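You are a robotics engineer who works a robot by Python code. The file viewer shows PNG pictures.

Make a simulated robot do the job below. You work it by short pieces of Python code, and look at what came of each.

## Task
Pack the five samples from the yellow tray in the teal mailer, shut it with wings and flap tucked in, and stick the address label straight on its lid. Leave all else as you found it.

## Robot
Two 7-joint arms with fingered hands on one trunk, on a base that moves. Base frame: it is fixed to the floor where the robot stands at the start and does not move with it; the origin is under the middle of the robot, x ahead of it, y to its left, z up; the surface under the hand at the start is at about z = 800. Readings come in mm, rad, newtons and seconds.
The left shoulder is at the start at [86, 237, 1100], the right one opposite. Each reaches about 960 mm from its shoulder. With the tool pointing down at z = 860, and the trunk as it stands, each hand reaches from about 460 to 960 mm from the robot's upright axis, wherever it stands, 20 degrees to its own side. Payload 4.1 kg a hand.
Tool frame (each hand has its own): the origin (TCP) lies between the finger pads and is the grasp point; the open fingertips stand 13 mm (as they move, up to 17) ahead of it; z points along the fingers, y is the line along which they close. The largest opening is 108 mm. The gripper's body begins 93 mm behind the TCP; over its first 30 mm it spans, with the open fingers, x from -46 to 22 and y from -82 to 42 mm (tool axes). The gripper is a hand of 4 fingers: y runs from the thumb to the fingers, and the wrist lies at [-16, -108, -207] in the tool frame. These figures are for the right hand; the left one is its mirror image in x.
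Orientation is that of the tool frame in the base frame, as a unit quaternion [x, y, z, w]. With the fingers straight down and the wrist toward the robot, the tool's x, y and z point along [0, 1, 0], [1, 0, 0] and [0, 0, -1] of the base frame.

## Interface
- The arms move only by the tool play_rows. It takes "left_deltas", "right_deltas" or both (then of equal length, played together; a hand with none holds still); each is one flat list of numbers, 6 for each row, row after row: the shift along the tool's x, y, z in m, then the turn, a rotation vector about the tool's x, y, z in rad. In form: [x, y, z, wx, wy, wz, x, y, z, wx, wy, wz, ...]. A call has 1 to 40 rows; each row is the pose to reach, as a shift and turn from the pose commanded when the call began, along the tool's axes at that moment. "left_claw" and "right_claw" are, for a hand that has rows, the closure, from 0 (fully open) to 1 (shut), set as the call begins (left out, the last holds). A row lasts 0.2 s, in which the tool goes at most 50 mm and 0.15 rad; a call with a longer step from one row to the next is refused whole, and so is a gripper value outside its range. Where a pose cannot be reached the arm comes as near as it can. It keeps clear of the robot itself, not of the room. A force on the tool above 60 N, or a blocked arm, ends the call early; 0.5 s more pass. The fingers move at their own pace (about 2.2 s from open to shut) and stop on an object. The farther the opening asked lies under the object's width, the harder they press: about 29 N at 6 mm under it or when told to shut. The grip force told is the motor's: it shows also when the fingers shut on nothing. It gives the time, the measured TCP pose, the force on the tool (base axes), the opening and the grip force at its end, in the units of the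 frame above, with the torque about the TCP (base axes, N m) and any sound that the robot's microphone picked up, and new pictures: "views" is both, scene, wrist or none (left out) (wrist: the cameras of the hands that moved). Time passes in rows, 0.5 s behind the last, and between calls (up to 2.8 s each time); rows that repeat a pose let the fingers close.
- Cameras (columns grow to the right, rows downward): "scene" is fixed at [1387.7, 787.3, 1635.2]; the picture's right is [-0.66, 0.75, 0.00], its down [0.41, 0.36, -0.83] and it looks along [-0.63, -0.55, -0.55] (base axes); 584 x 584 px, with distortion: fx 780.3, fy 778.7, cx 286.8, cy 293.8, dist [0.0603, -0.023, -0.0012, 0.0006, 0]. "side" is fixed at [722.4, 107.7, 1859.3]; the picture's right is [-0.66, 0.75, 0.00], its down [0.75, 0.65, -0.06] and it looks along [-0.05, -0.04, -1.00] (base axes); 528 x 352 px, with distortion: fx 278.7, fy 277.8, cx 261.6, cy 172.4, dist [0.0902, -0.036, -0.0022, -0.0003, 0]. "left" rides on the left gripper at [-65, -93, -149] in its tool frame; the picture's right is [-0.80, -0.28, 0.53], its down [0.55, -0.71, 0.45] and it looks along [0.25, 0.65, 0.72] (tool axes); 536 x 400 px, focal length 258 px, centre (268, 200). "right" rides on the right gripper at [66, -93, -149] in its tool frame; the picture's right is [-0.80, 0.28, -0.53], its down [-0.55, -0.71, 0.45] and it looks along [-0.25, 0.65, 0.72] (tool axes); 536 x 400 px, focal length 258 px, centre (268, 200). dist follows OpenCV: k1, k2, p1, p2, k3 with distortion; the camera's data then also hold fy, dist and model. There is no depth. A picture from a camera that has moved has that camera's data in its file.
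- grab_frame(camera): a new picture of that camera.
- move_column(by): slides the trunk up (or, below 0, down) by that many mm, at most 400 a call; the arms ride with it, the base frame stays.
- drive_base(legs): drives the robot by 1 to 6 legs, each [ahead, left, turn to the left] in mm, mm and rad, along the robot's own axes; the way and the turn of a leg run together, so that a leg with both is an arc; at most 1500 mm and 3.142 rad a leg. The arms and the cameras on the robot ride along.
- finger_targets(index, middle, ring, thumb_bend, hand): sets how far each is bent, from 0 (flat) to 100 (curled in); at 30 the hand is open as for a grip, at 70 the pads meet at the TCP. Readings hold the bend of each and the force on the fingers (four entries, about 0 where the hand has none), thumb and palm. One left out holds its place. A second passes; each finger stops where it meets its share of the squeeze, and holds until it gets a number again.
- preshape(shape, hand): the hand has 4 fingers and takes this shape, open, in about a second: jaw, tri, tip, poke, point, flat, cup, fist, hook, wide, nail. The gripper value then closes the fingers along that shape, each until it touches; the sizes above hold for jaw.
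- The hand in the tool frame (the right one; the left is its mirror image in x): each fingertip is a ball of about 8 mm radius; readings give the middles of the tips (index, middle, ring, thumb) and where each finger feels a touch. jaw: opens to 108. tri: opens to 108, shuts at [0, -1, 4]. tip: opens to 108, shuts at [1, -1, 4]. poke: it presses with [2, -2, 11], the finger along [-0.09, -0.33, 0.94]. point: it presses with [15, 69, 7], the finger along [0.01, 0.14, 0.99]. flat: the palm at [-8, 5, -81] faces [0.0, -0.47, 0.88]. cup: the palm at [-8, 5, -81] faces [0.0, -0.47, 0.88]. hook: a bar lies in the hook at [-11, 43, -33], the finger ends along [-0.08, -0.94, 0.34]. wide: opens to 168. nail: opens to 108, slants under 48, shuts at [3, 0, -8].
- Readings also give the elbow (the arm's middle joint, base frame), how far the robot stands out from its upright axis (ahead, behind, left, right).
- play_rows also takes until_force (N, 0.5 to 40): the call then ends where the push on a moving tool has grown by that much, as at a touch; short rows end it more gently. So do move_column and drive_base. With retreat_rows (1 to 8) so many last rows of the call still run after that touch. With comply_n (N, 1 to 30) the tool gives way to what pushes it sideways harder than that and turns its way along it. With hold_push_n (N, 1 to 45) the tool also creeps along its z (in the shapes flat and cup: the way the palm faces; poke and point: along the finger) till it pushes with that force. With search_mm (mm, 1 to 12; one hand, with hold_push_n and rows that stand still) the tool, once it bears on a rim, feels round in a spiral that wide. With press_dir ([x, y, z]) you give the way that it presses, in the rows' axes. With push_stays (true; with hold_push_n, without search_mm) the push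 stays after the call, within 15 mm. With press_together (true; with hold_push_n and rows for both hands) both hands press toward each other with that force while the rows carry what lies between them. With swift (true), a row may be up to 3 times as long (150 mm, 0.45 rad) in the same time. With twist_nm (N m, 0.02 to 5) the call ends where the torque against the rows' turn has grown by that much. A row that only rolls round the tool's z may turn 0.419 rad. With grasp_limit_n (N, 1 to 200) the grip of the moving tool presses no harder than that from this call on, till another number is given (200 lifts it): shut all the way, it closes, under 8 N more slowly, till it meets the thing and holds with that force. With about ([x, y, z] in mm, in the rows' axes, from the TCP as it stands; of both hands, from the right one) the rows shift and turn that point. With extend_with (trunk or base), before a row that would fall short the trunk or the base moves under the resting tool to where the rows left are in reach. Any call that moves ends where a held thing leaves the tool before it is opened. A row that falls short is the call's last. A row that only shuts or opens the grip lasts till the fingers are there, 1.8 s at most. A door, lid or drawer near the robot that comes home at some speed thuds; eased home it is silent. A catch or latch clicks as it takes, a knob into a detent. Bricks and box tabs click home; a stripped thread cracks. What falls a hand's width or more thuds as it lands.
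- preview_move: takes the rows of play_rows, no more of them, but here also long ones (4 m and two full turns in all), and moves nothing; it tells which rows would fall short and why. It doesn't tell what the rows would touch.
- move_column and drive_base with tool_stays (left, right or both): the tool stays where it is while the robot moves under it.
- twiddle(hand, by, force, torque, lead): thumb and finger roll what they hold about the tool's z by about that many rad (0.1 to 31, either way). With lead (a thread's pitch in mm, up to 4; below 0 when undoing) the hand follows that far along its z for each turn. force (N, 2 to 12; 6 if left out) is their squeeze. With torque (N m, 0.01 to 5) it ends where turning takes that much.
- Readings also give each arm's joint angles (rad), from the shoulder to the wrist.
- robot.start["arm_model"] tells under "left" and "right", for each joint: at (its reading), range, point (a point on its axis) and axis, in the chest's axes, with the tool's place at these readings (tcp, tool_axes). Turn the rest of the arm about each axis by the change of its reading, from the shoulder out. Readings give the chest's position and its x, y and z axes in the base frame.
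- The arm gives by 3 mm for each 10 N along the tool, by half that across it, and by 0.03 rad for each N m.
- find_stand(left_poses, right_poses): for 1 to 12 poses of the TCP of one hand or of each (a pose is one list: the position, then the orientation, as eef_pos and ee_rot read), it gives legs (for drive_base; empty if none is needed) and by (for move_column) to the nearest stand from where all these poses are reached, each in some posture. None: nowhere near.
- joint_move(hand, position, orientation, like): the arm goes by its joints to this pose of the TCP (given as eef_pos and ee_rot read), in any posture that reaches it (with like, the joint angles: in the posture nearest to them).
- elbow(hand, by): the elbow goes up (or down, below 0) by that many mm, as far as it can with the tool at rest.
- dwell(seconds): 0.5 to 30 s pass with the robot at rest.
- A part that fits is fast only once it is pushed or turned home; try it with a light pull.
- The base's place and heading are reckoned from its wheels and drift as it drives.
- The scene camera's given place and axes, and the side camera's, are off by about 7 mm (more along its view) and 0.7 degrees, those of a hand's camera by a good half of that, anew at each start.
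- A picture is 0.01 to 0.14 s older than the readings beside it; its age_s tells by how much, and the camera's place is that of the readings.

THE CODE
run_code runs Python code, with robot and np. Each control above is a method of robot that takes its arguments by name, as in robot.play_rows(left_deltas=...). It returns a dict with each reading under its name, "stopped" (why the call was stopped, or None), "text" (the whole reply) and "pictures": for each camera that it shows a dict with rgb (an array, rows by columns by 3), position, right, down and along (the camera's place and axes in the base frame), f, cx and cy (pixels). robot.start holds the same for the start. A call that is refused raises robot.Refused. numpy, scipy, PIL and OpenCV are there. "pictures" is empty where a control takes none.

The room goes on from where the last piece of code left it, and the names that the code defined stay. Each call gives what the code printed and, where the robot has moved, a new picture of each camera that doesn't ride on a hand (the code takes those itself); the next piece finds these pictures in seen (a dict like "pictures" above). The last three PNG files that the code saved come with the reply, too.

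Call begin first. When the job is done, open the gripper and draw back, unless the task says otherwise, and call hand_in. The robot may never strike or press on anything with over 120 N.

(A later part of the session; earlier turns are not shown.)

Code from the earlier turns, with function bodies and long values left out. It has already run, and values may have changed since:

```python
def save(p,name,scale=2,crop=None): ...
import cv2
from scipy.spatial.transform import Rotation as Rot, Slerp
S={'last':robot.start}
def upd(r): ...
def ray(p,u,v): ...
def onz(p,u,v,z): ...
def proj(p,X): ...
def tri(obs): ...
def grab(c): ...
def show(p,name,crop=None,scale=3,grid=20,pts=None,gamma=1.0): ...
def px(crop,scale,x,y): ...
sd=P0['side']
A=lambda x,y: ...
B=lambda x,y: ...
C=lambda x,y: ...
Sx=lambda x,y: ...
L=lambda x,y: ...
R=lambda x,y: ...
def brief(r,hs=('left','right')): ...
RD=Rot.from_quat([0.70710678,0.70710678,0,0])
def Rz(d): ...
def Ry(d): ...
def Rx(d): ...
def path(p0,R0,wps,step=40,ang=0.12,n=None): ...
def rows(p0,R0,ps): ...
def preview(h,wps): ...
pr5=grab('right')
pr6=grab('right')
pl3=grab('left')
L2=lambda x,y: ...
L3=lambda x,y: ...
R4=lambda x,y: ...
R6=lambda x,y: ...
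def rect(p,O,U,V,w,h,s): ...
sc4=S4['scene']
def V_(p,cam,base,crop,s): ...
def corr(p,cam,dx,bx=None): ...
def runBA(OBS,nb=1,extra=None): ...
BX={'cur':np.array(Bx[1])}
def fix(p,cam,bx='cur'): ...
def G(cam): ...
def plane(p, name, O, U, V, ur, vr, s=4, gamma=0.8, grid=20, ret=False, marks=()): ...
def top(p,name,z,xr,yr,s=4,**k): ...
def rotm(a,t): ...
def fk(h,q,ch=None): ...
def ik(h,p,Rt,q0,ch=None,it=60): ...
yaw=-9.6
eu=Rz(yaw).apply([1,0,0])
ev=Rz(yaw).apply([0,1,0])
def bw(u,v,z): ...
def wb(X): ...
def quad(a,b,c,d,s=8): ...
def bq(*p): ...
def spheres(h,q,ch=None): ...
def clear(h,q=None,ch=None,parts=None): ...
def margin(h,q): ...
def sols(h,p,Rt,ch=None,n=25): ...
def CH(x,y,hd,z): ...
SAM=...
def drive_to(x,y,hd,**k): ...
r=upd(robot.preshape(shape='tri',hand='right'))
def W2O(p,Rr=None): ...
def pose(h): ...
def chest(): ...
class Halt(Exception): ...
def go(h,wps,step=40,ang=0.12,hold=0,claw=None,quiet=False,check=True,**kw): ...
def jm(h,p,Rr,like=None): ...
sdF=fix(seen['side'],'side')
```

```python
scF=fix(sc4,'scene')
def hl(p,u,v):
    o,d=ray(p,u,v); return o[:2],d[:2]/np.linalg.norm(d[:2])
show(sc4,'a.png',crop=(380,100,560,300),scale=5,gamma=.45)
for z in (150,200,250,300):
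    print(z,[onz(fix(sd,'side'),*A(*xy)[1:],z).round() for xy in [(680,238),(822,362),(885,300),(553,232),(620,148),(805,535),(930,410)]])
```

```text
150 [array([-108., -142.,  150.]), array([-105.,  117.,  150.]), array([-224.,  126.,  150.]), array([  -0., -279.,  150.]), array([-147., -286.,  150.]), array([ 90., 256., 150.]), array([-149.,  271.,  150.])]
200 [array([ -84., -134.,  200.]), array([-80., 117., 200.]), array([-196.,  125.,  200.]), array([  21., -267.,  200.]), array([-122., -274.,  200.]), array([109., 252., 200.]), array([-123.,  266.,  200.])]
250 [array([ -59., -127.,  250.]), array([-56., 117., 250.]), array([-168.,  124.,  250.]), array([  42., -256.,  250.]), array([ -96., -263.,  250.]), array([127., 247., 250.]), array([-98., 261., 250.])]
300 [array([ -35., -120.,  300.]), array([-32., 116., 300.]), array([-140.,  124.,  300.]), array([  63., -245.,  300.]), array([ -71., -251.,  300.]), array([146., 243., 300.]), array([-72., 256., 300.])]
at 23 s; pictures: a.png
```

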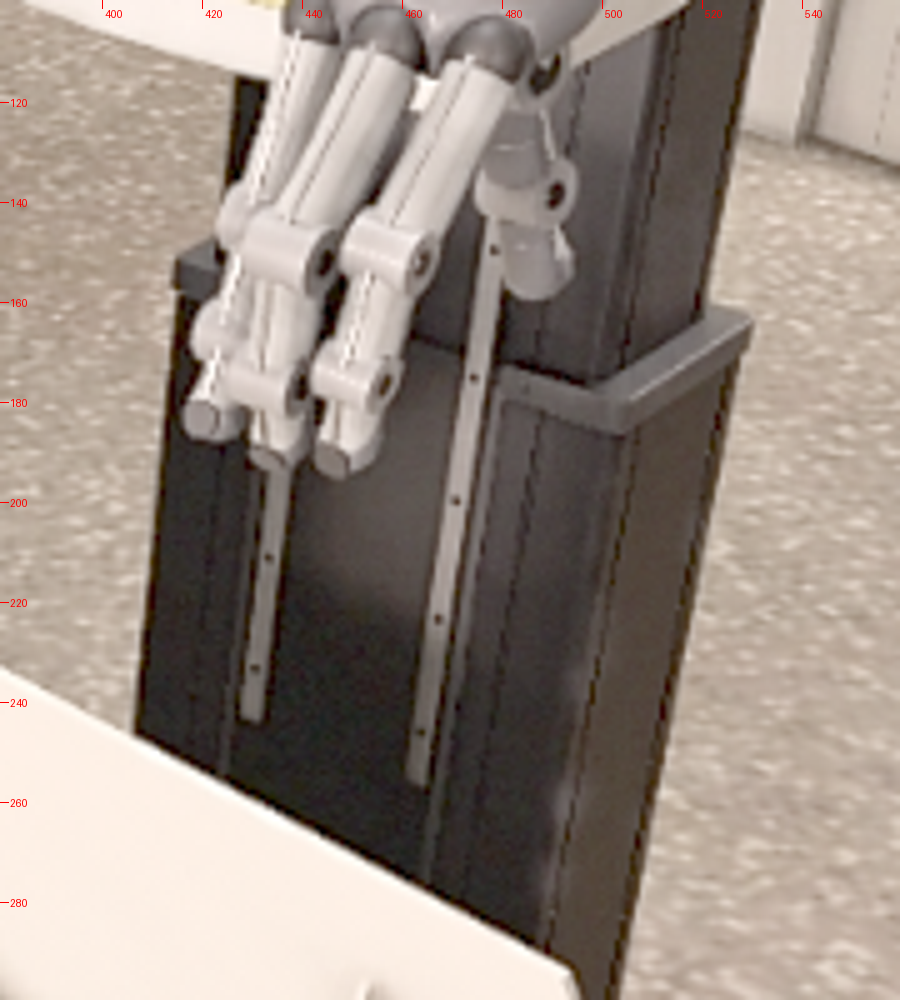

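```python
def match(p,ref,c,z,yaw=0,half=(38,24),srch=25,s=2):
    U=Rz(yaw).apply([1,0,0]);V=Rz(yaw).apply([0,-1,0]);O=np.array([c[0],c[1],z])
    t=plane(ref,None,O,U,V,(-half[0],half[0]),(-half[1],half[1]),s,ret=True)
    a=plane(p,None,O,U,V,(-half[0]-srch,half[0]+srch),(-half[1]-srch,half[1]+srch),s,ret=True)
    m=cv2.matchTemplate(cv2.GaussianBlur(a,(0,0),1.5),cv2.GaussianBlur(t,(0,0),1.5),cv2.TM_CCOEFF_NORMED)
    j,i=np.unravel_index(m.argmax(),m.shape)
    return (U*(i/s-srch)+V*(j/s-srch))[:2],float(m.max())
def sam_off(p,n,ref=None):
    x,y,yw,w=SAM[n]; return match(p,scF if ref is None else ref,(x,y),814.5,yw,(39,25) if w==55 else (25,39))
p=G('right')
for n in SAM: print(n,*sam_off(p,n))
r=upd(robot.move_column(by=30))
r=drive_to(125,-225,30)
print(pose('right')[0],clear('right'),clear('left'),S['last']['right_joint angles'])
```

```text
maize [-1.76  4.11] 0.9654538035392761
barley [-2.31  3.63] 0.9552599191665649
rice [-2.28  3.17] 0.9501157999038696
soya [-2.3   3.16] 0.9499434232711792
wheat [-2.35  3.12] 0.9582915306091309
stopped: None t 26.9
left [279.0, 527.9, 1179.0] [0.33, 0.944, 0.001, 0.0] F [0.3, -0.5, 0.2] T [0.0, -0.01, 0.0] open 108.0 grip 0.2 ff [0.2, 0.0, 0.1, 0.0, 0.0, 0.1]
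right [736.5, -255.6, 1261.0] [0.502, 0.865, 0.0, -0.001] F [0.0, 0.6, 0.0] T [-0.01, 0.02, 0.0] open 105.5 grip 0.1 ff [0.1, 0.0, 0.0, 0.0, 0.1, 0.0]
[123.0, -225.3, 0.517]
[ 733.3  -258.68 1261.  ] (243, 'upper') (370, 'palm') [1.403, 1.691, -1.002, 2.047, -1.607, 1.265, -2.372]
at 27 s; pictures: scene, side
```

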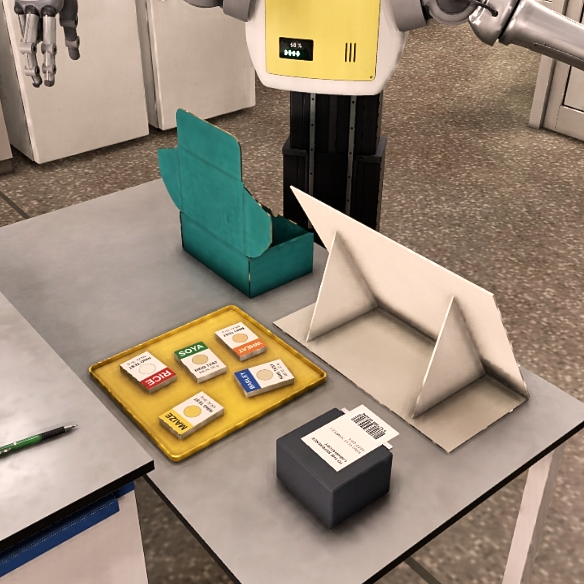

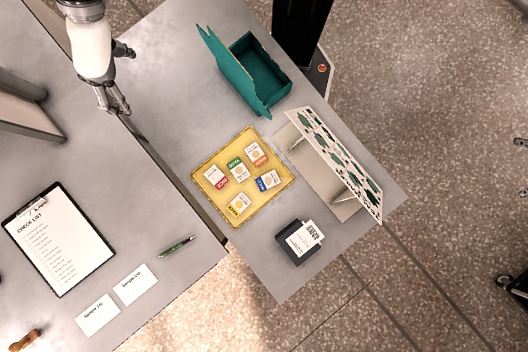

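```python
BX['cur']=np.array([0.,0.,0.])
tp=np.array([760,-40,1240.]);tR=Rz(80)*RD
o=sols('right',tp,tR,None,80)
o=[q for q in o if q[5]<0]
o.sort(key=lambda q:-margin('right',q))
for q in o[:8]: print(q,round(margin('right',q),2),fk('right',q)[0][3].round())
```

```text
[ 1.22  1.   -0.7   1.93  1.49 -1.36  0.27] 0.58 [ 694. -455. 1303.]
[ 1.23  1.02 -0.72  1.93  1.5  -1.34  0.27] 0.58 [ 694. -458. 1308.]
[ 1.94  1.2  -1.74  1.93  1.88 -0.72  0.18] 0.58 [ 647. -471. 1497.]
[ 1.17  0.95 -0.62  1.93  1.45 -1.43  0.26] 0.58 [ 695. -445. 1282.]
[ 1.47  1.16 -1.09  1.94  1.64 -1.08  0.27] 0.58 [ 683. -480. 1385.]
[ 1.69  1.21 -1.4   1.94  1.74 -0.9   0.24] 0.57 [ 668. -482. 1442.]
[ 1.57  1.19 -1.24  1.94  1.69 -0.99  0.26] 0.57 [ 676. -482. 1413.]
[ 1.61  1.2  -1.29  1.94  1.7  -0.96  0.26] 0.57 [ 674. -482. 1422.]
at 27 s; pictures: none, as the robot has not moved
```

```python
jm('right',tp,tR,[1.57,1.19,-1.24,1.94,1.69,-0.99,0.26])
go('right',[((740,10,1050),Rz(75)*RD)])
p=G('right')
for n in SAM: print(n,*sam_off(p,n))
show(p,'a.png',scale=2,grid=50)
```

```text
right jm [ 759.8  -39.9 1239.8] q [ 1.52  1.19 -1.17  1.96  1.66 -1.03  0.27] elbow [678.9, -483.6, 1403.2] clr (206, 'upper') None
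right p [ 741.7    8.5 1051.6] err [ 1.7 -1.5  1.6] [-0.1  0.2 -0.2] F [0.6, 0.7, 0.3] open 105.5 grip 0.1 ff [0.1, 0.0, 0.0, 0.1, 0.1, 0.0] q [ 1.29  1.   -1.35  1.98  1.11 -0.84  0.62] clr (140, 'cam') stop: None
maize [0.56 9.48] 0.9557209610939026
barley [0.4 9. ] 0.9669079184532166
rice [0.59 8.48] 0.9588606953620911
soya [0.63 8.61] 0.9599621295928955
wheat [0.85 8.02] 0.9639999270439148
at 34 s; pictures: scene, side, a.png
```

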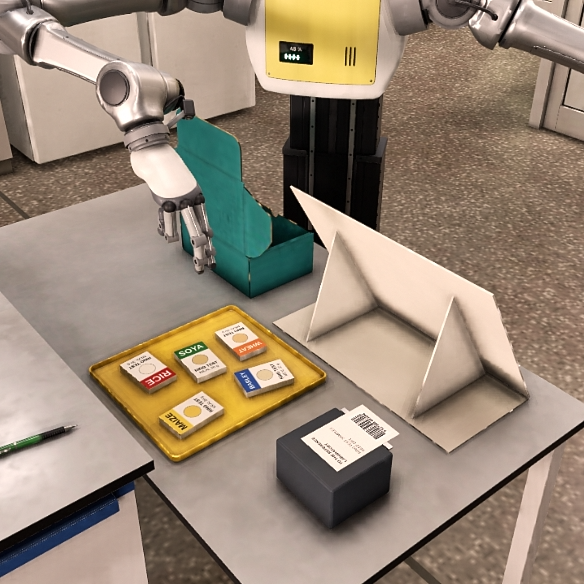

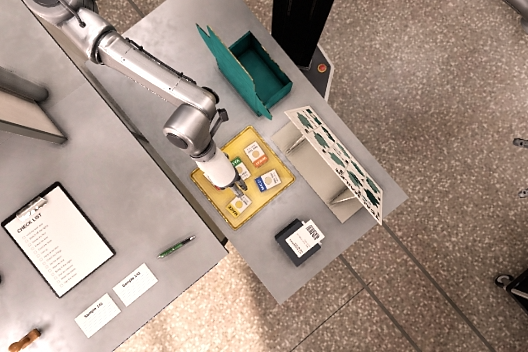

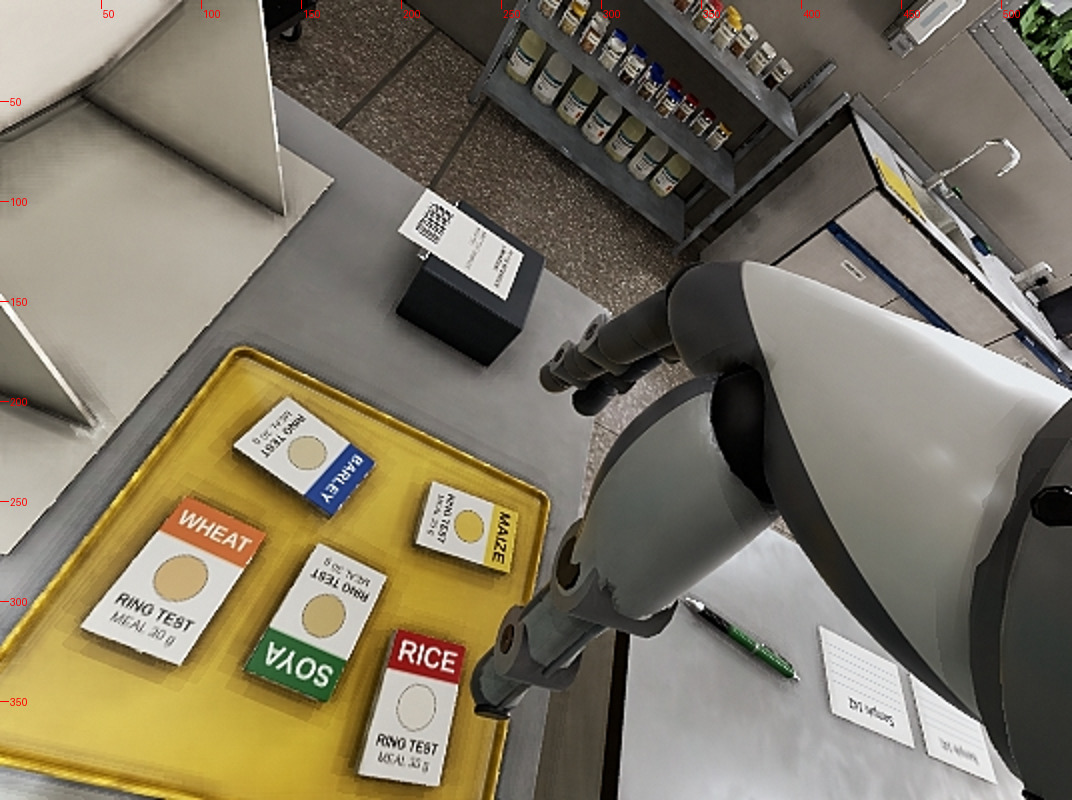

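```python
def relocal(n,cam='right'):
    p=G(cam); d,s=sam_off(p,n); print('offset',n,d,round(s,2))
    if s<.8: raise Halt('match')
    BX['cur']=BX['cur']-np.r_[d,0]; return p
def tips(h):
    p,Rr=pose(h); return p+Rr.apply(S['last'][h+'_fingertips'])
relocal('maize')
x,y,yw,w=SAM['maize']; Rg=Rz(yw+90)*RD
go('right',[((x,y,950),Rg)],claw=0.30)
go('right',[((x,y,860),Rg)],step=25,hold=2)
print(S['last']['right_fingertips']); print(tips('right'))
p=G('right'); print(sam_off(p,'maize'))
show(p,'a.png',scale=2,grid=50,pts=np.r_[tips('right'),tips('right')*[1,1,0]+[0,0,810]])
show(G('scene'),'b.png',crop=(80,220,300,470),scale=4,pts=tips('right'))
```

```text
offset maize [0.56 9.48] 0.96
right p [818.   81.4 947.8] err [-4.3  4.4 -2.2] [ 0.2 -0.1 -0.3] F [-0.3, -0.6, 0.9] open 76.3 grip 0.0 ff [0.0, 0.0, 0.0, 0.1, 0.1, 0.0] q [ 1.26  0.67 -1.38  1.35  1.5  -0.69 -0.09] clr (116, 'upper') stop: None
right p [826.1  75.4 860.1] err [ 3.8 -1.6  0.1] [ 0.1 -0.   0.2] F [-0.3, 0.6, 0.6] open 76.3 grip 0.1 ff [0.0, 0.1, 0.0, 0.0, 0.0, 0.0] q [ 1.16  0.56 -1.38  1.16  1.54 -0.62 -0.27] clr (83, 'upper') stop: None
[[9.1, 45.0, 4.5], [-10.4, 44.8, 4.0], [-27.6, -7.4, -60.0], [-4.6, -45.5, 3.2]]
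[[819.57 120.86 855.69]
 [839.03 119.57 856.19]
 [853.28  66.36 920.08]
 [828.18  29.74 856.81]]
(array([ 1.38, -2.09]), 0.9011669158935547)
at 37 s; pictures: scene, side, a.png, b.png
```

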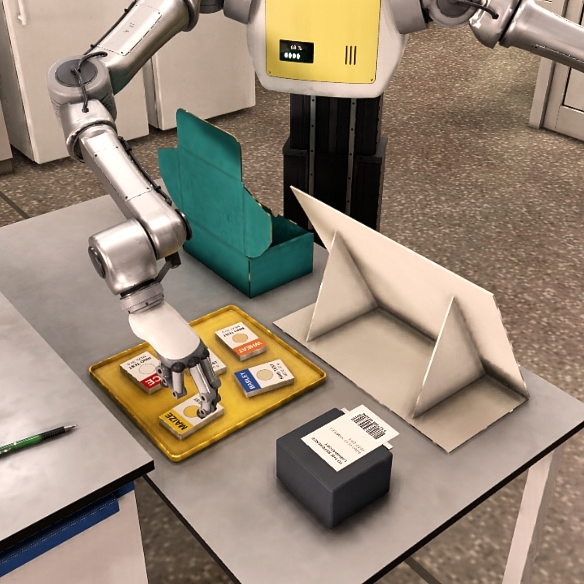

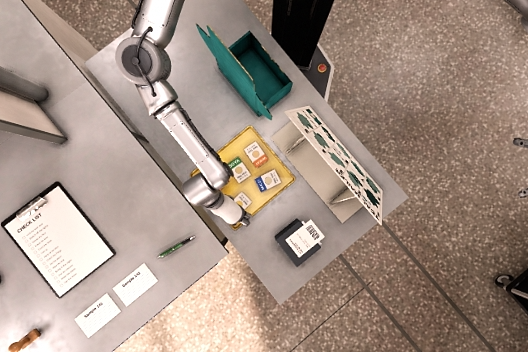

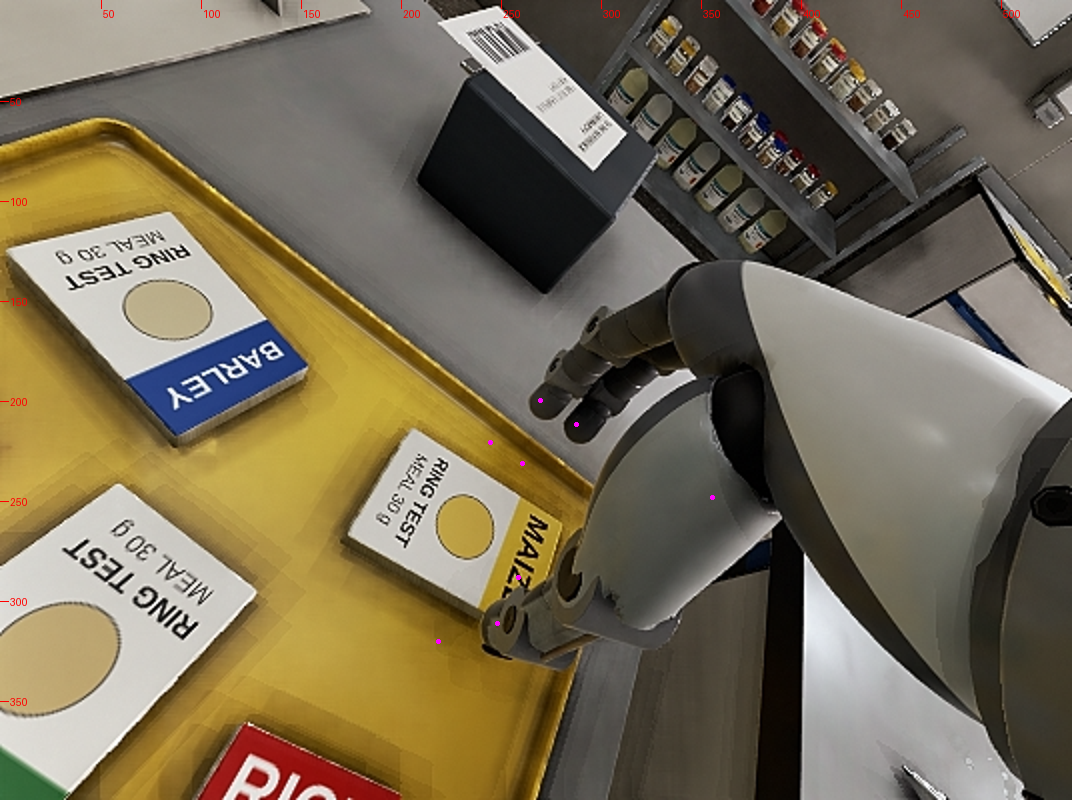

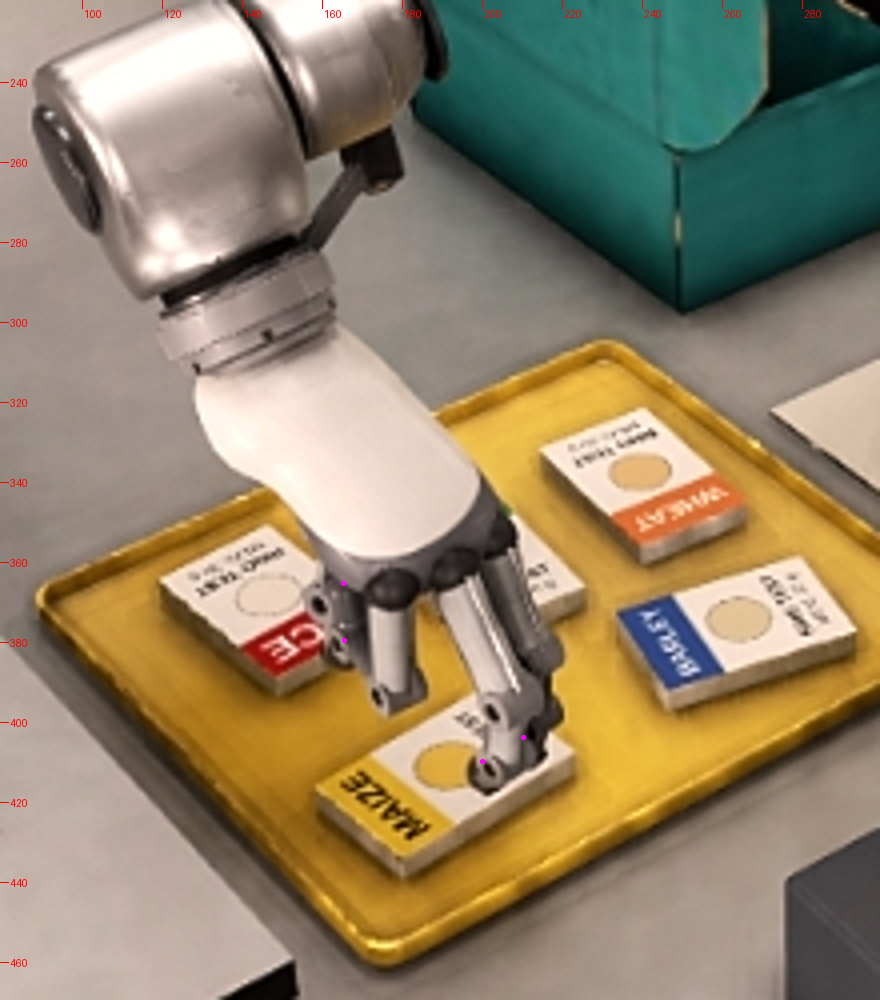

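```python
_go=go
def go(h,wps,hold=2,**k): return _go(h,wps,hold=hold,**k)
def close(h,c=1.0,n=3,**k):
    r=upd(robot.play_rows(**{h+'_deltas':[0.]*6*n,h+'_claw':c},**k))
    print(h,'claw',c,'p',pose(h)[0].round(1),'open',r[h+'_opening'],'grip',r[h+'_grip_force'],'ff',r[h+'_finger forces'],'F',r[h+'_wrist_force'],'stop',r['stopped'])
    for l in r['text'].split('\n'):
        if any(w in l.lower() for w in ('sound','short','click','thud','heard','warn')): print('  >>',l)
    return r
go('right',[((x+1,y-1,830),Rg)],step=15)
r=go('right',[((x+1,y-1,808),Rg)],step=2,until_force=2.5,hold=0)
print(r['text'])
show(G('right'),'a.png',scale=2,grid=50,pts=tips('right'))
```

```text
right p [821.7  73.8 830.1] err [-1.6 -2.2  0.1] [ 0.   0.2 -0.4] F [0.5, -0.9, -0.4] open 76.3 grip 0.0 ff [0.0, 0.0, 0.0, 0.0, 0.0, 0.0] q [ 1.12  0.52 -1.37  1.09  1.53 -0.6  -0.3 ] clr (69, 'upper') stop: None
right p [825.7  77.7 816.7] err [2.4 1.7 8.7] [-0.2 -0.1  0.3] F [0.2, 0.2, 0.1] open 76.7 grip 0.0 ff [0.0, 0.2, 0.0, 0.0, 0.0, 0.1] q [ 1.13  0.49 -1.39  1.04  1.58 -0.59 -0.36] clr (60, 'upper') stop: stopped in row 10 (right hand): the force on the tool changed by as much as was asked; the commanded pose now lies on the row's line, as far along as the tool got
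t: 41.5
left_eef_pos: [279.5, 529.2, 1179.5]
left_ee_rot: [0.33, 0.944, 0.0, 0.002]
left_wrist_force: [-0.2, 0.6, 0.6]
left_ft_torque: [0.01, -0.02, 0.02]
left_opening: 108.0
left_grip_force: 0.2
left_shape: jaw
left_bend: [30.0, 30.0, 30.0, 30.0]
left_finger forces: [0.0, 0.0, 0.0, 0.1, 0.0, 0.0]
left_fingertips: [[-8.3, 61.3, 4.0], [9.5, 61.5, 4.0], [27.9, 62.0, -0.4], [7.0, -60.5, 2.2]]
left_joint angles: [0.129, 1.225, 0.379, 2.112, 1.014, -1.709, 0.709]
left_elbow: [-59.0, 362.1, 1177.0]
right_eef_pos: [826.3, 87.2, 816.7]
right_ee_rot: [0.027, 1.0, -0.002, 0.001]
right_wrist_force: [0.2, 0.2, 0.1]
right_ft_torque: [-0.01, -0.07, 0.0]
right_opening: 76.7
right_grip_force: 0.0
right_shape: tri
right_bend: [42.0, 42.0, 95.0, 41.0]
right_finger forces: [0.0, 0.2, 0.0, 0.0, 0.0, 0.1]
right_fingertips: [[9.1, 45.0, 4.5], [-9.0, 45.8, 3.7], [-27.6, -7.4, -60.0], [-4.4, -46.0, 3.4]]
right_joint angles: [1.127, 0.487, -1.388, 1.038, 1.581, -0.588, -0.36]
right_elbow: [661.4, -291.8, 1165.4]
right joints allow a turn about the tool's z of: [0.0, -0.349]
trunk travel left (down, up): [-797.0, 143.0]
robot x, y, heading: [123.1, -225.4, 0.517]
stands out: [826.0, 289.0, 683.0, 395.0]
chest position: [125.9, -221.3, 1289.6]
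chest axes: [[0.8698, 0.4935, -0.0041], [-0.4935, 0.8698, -0.0016], [0.0028, 0.0034, 1.0]]
stopped in row 10 (right hand): the force on the tool changed by as much as was asked; the commanded pose now lies on the row's line, as far along as the tool got
at 42 s; pictures: scene, side, a.png
```

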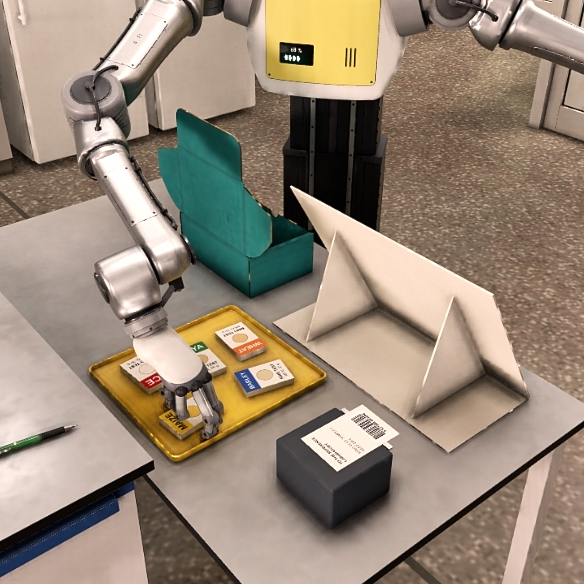

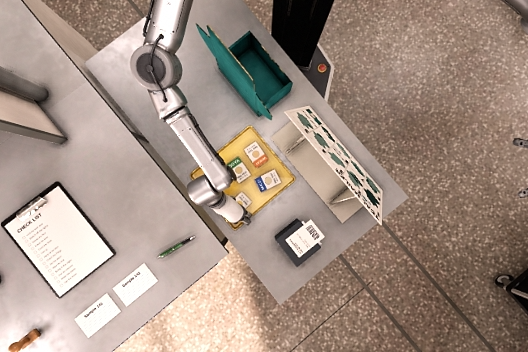

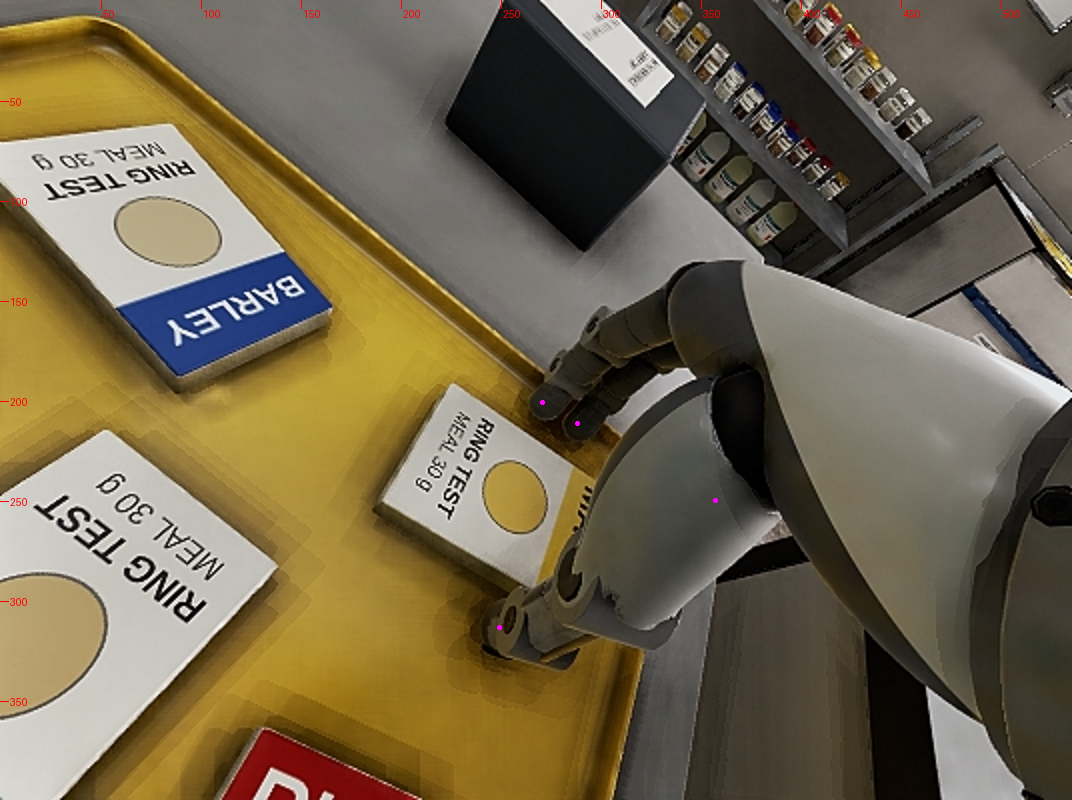

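```python
close('right',1.0,n=4,grasp_limit_n=10)
print(S['last']['right_fingertips'])
p0=pose('right')[0]
go('right',[(p0+[0,0,40],None)],step=10)
show(G('right'),'a.png',scale=2,grid=50,pts=tips('right'))
show(G('scene'),'b.png',crop=(80,280,300,470),scale=4.5,pts=tips('right'))
```

```text
right claw 1.0 p [825.3  77.9 816.7] open 49.6 grip 10.2 ff [5.4, 4.6, 0.0, 0.0, 9.8, 0.0] F [0.4, 0.5, 0.2] stop None
[[8.7, 30.6, 4.7], [-8.8, 30.0, 3.4], [-27.1, -7.6, -67.1], [-3.3, -36.5, 3.0]]
right p [823.7  77.9 856.9] err [-1.6  0.   0.2] [0. 0. 0.] F [-0.2, -0.8, 0.1] open 49.1 grip 10.2 ff [5.0, 4.9, 0.1, 0.0, 9.8, 0.1] q [ 1.17  0.56 -1.39  1.16  1.54 -0.62 -0.25] clr (80, 'upper') stop: None
at 45 s; pictures: scene, side, a.png, b.png
```

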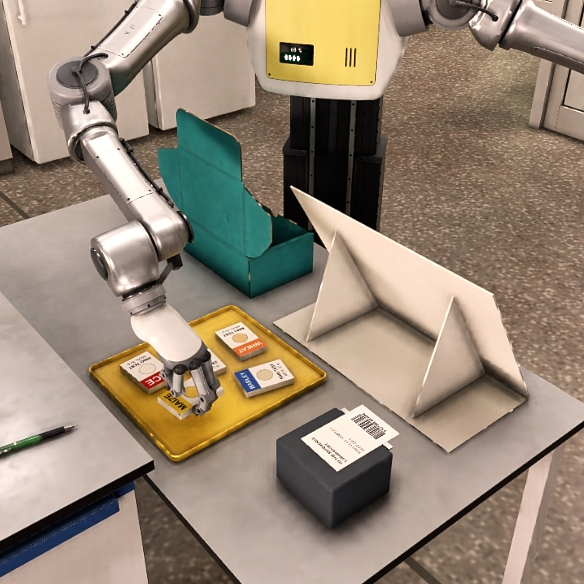

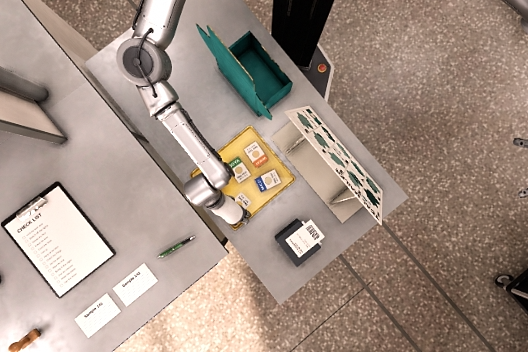

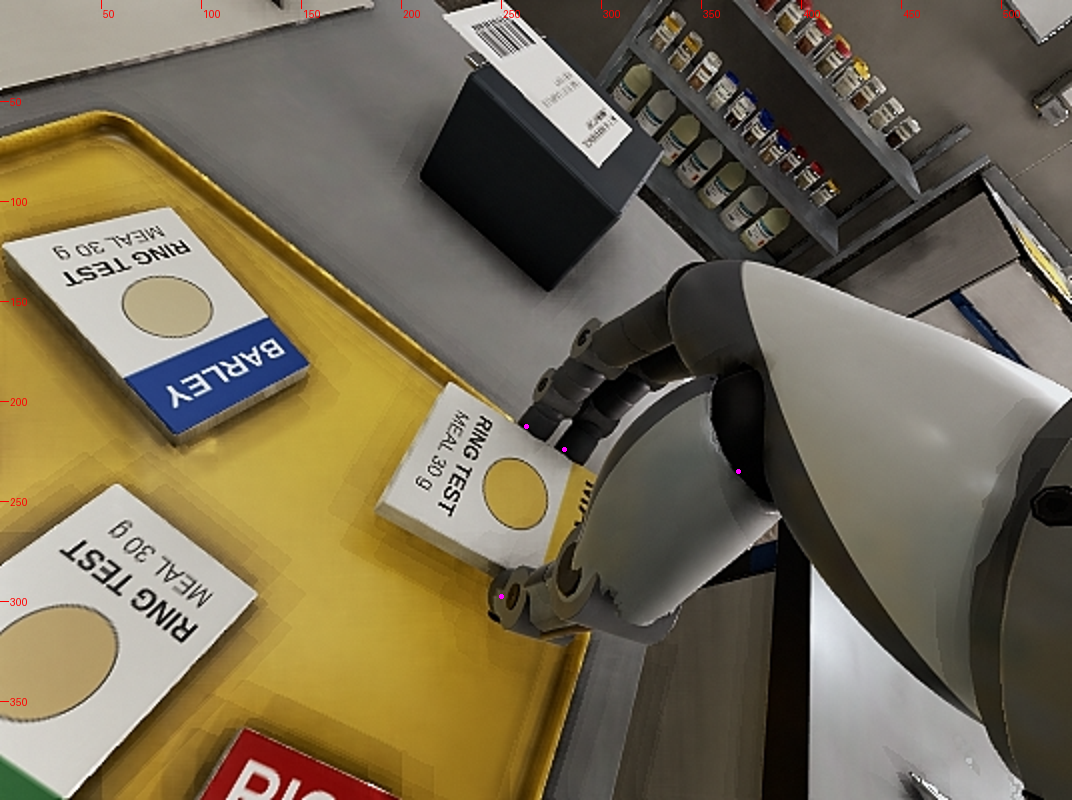

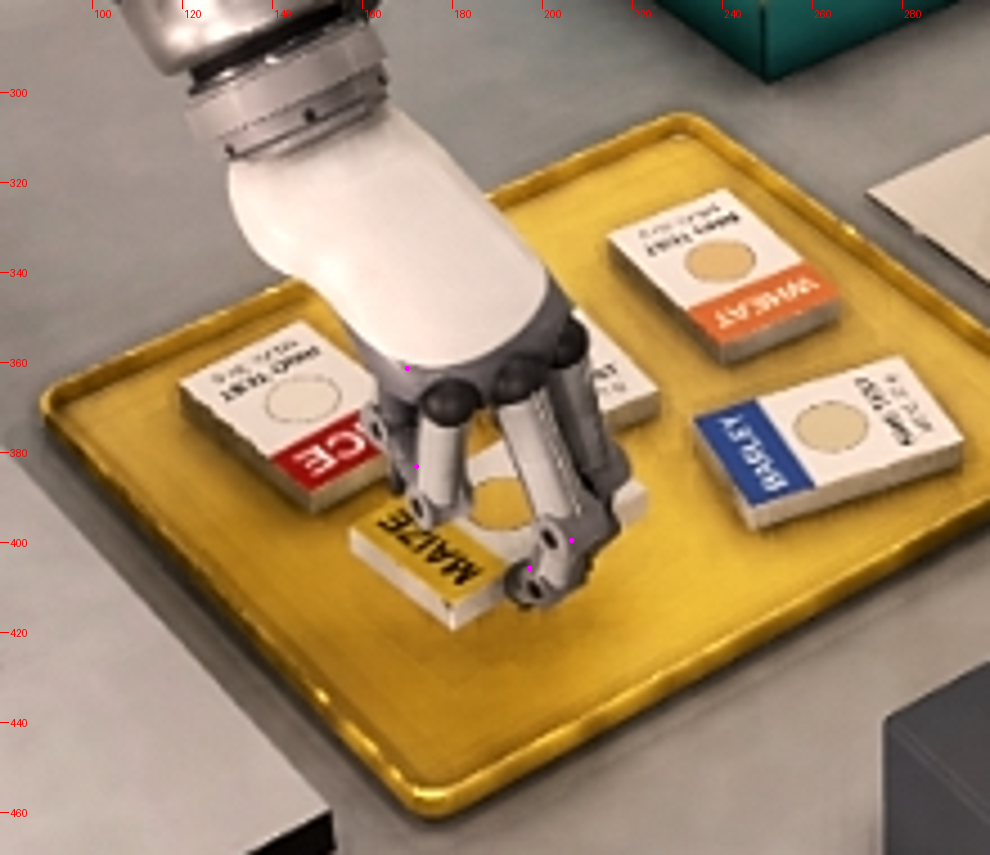

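```python
Rb=Rz(90+yaw)*RD
Rbt=Rot.from_rotvec(ev*np.radians(-12))*Rb
go('right',[((790,40,950),Rb),(bw(215,20,1170),Rb)],step=35)
def drive_rel(d,**k):
    x0,y0,h0=S['last']['robot x, y, heading']
    d=Rz(-np.degrees(h0)).apply(d)
    r=upd(robot.drive_base(legs=[[float(d[0]),float(d[1]),0.]],**k)); print('drive',r['robot x, y, heading'],r['stopped'],'open',r['right_opening'],r['left_opening'])
    if r['stopped']: raise Halt(r['stopped'])
    return r
assert pose('right')[0][2]>1160
drive_rel(-eu*300)
print(wb(pose('right')[0]))
boxpts=[bw(*x) for x in [(-153,119,887),(-153,-119,887),(0,119,887),(0,-119,887),(0,185,1003),(0,-185,1003),(0,106,1037),(0,-106,1037),(-153,119,800),(-172,209,803),(16.5,210,800)]]
p=G('right'); show(p,'a.png',scale=2,grid=50,pts=boxpts,gamma=.7)
```

```text
right p [ 713.1 -225.6 1168.5] err [-1.7 -2.4 -1.5] [ 0.4  0.2 -0.2] F [0.4, -0.7, -0.8] open 49.1 grip 9.4 ff [5.1, 4.8, 0.0, 0.0, 9.8, 0.1] q [ 1.35  1.68 -1.23  2.34  1.75 -0.8   0.1 ] clr (224, 'cam') stop: None
drive [-177.7, -173.0, 0.517] None open 49.1 108.0
[ -85.08   21.73 1168.9 ]
at 52 s; pictures: scene, side, a.png
```

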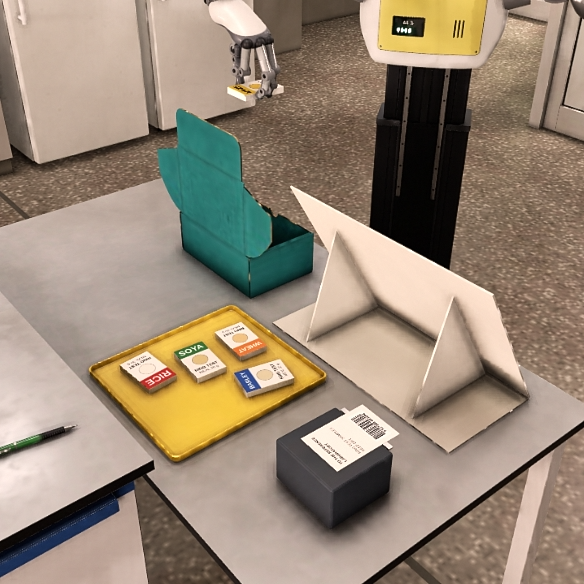

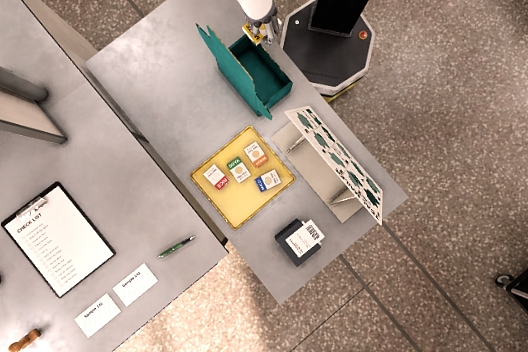

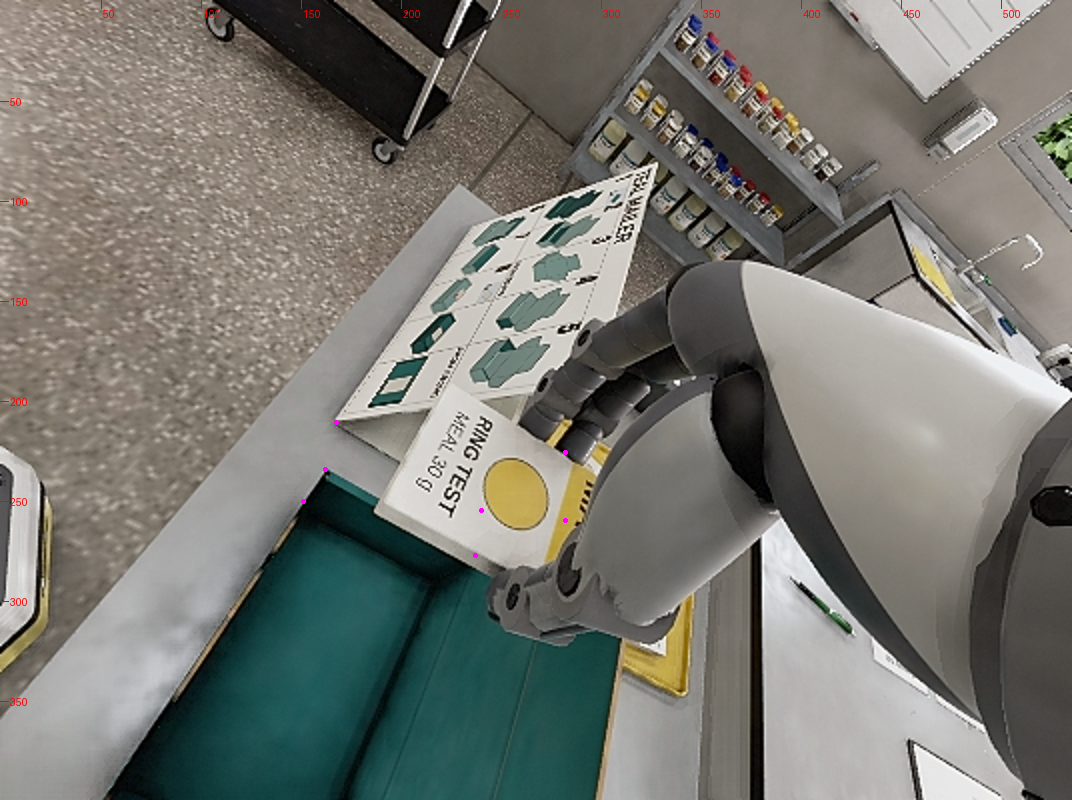

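```python
go('right',[(bw(-100,30,1140),Rbt),(bw(-85,35,1000),Rbt),(bw(-75,38,905),Rbt)],step=30)
p=G('right'); show(p,'a.png',scale=2,grid=50,pts=boxpts,gamma=.7)
show(G('side'),'b.png',crop=(185,0,315,130),scale=7,grid=10,gamma=.7)
```

```text
right p [ 429.7 -158.   903.6] err [-2.2 -1.  -1.4] [ 0.1  0.1 -0.1] F [0.1, 0.9, -0.9] open 49.1 grip 9.8 ff [4.9, 4.7, 0.0, 0.1, 9.7, 0.0] q [ 0.74  1.33 -1.37  2.19  0.47 -0.59  0.58] clr (41, 'wrist') stop: None
at 55 s; pictures: scene, side, a.png, b.png
```

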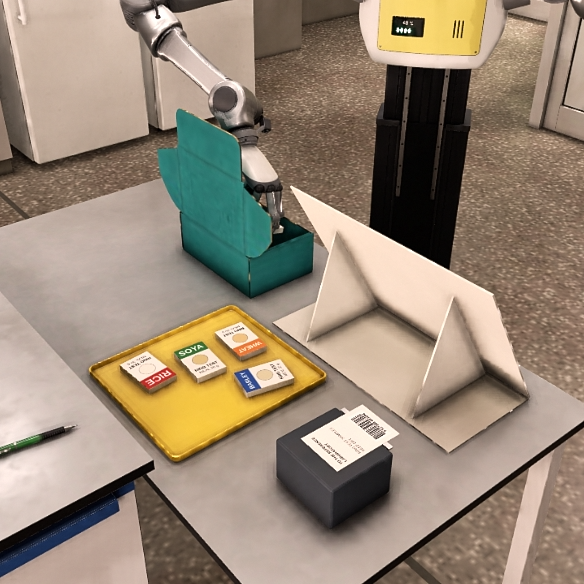

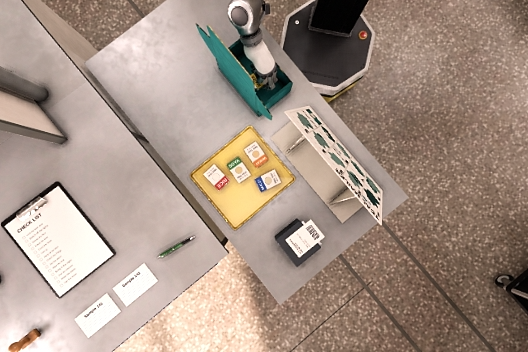

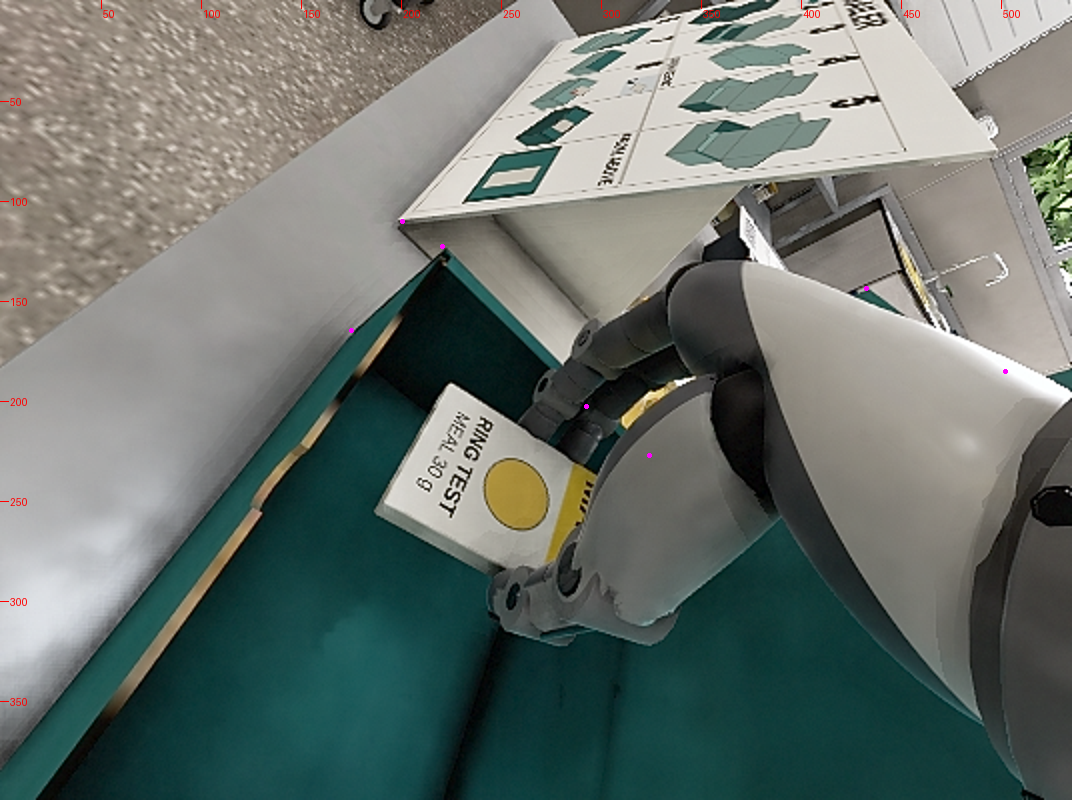

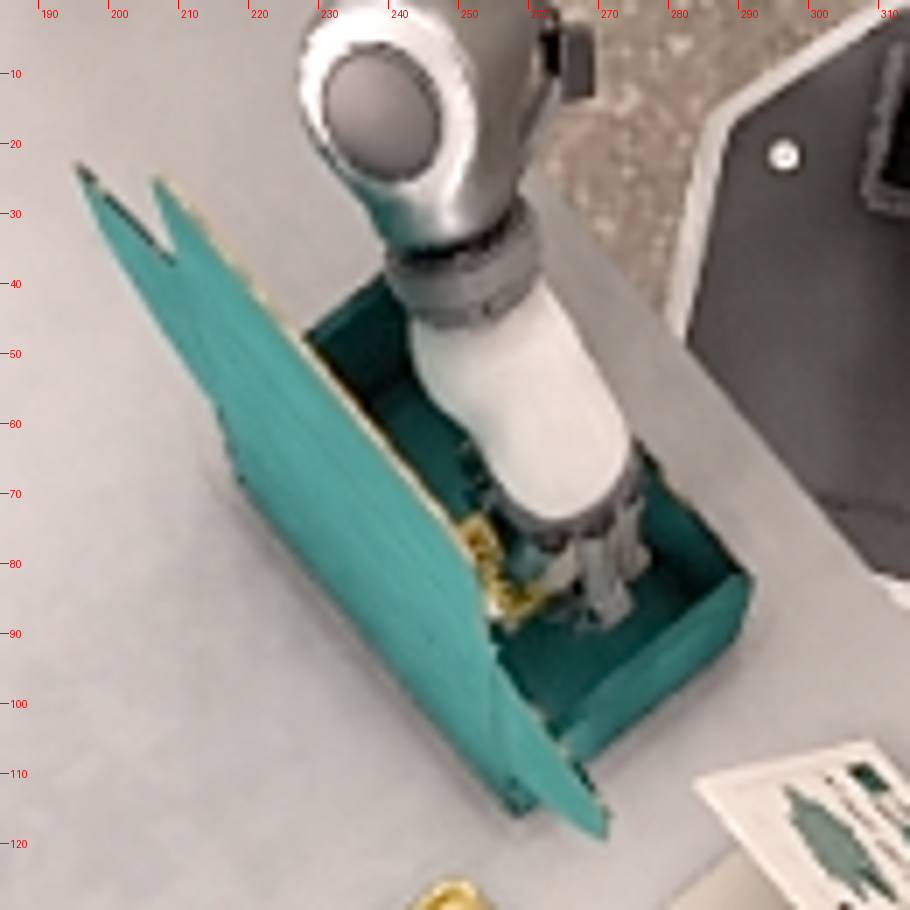

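```python
Rbt=Rot.from_rotvec(ev*np.radians(-7))*Rb
go('right',[(bw(-70,36,838),Rbt)],step=15)
go('right',[(bw(-70,36,812),Rbt)],step=2,until_force=2,hold=0)
close('right',0.37,n=4)
p0=pose('right')[0]
show(G('right'),'a.png',scale=2,grid=50,gamma=.7)
go('right',[(p0+[0,0,40],None),(bw(-80,30,930),Rbt)],step=15)
p=G('right'); show(p,'b.png',scale=2,grid=50,pts=boxpts,gamma=.7)
plane(p,'c.png',bw(0,0,814),ev,eu,(130,-130),(20,-170),4,gamma=.7)
```

```text
right p [ 438.9 -157.6  840.5] err [2.5 2.2 2.5] [-0.  -0.4 -0.1] F [0.4, -0.3, -0.3] open 49.1 grip 10.0 ff [4.8, 4.7, 0.1, 0.0, 9.7, 0.1] q [ 0.7   1.25 -1.4   2.02  0.52 -0.46  0.52] clr (19, 'wrist') stop: None
right p [ 435.5 -159.8  816.3] err [-0.9  0.   4.3] [0.  0.2 0.2] F [1.1, -0.6, 0.6] open 47.6 grip 9.9 ff [6.1, 4.3, 0.0, 0.1, 10.5, 0.0] q [ 0.66  1.22 -1.4   1.97  0.5  -0.44  0.52] clr (20, 'wrist') stop: stopped in row 14 (right hand): the force on the tool changed by as much as was asked; the commanded pose now lies on the row's line, as far along as the tool got
right claw 0.37 p [ 435.7 -159.9  816.4] open 67.6 grip 0.0 ff [0.0, 0.0, 0.1, 0.0, 0.0, 0.1] F [-0.5, -0.8, 0.5] stop None
right p [ 425.1 -165.5  930.9] err [-0.5 -1.4  0.9] [-0.1  0.1 -0.2] F [-0.7, -0.2, 0.2] open 67.6 grip 0.2 ff [0.0, 0.0, 0.0, 0.0, 0.0, 0.0] q [ 0.83  1.41 -1.4   2.23  0.69 -0.54  0.51] clr (30, 'wrist') stop: None
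at 64 s; pictures: scene, side, a.png, b.png, c.png
```

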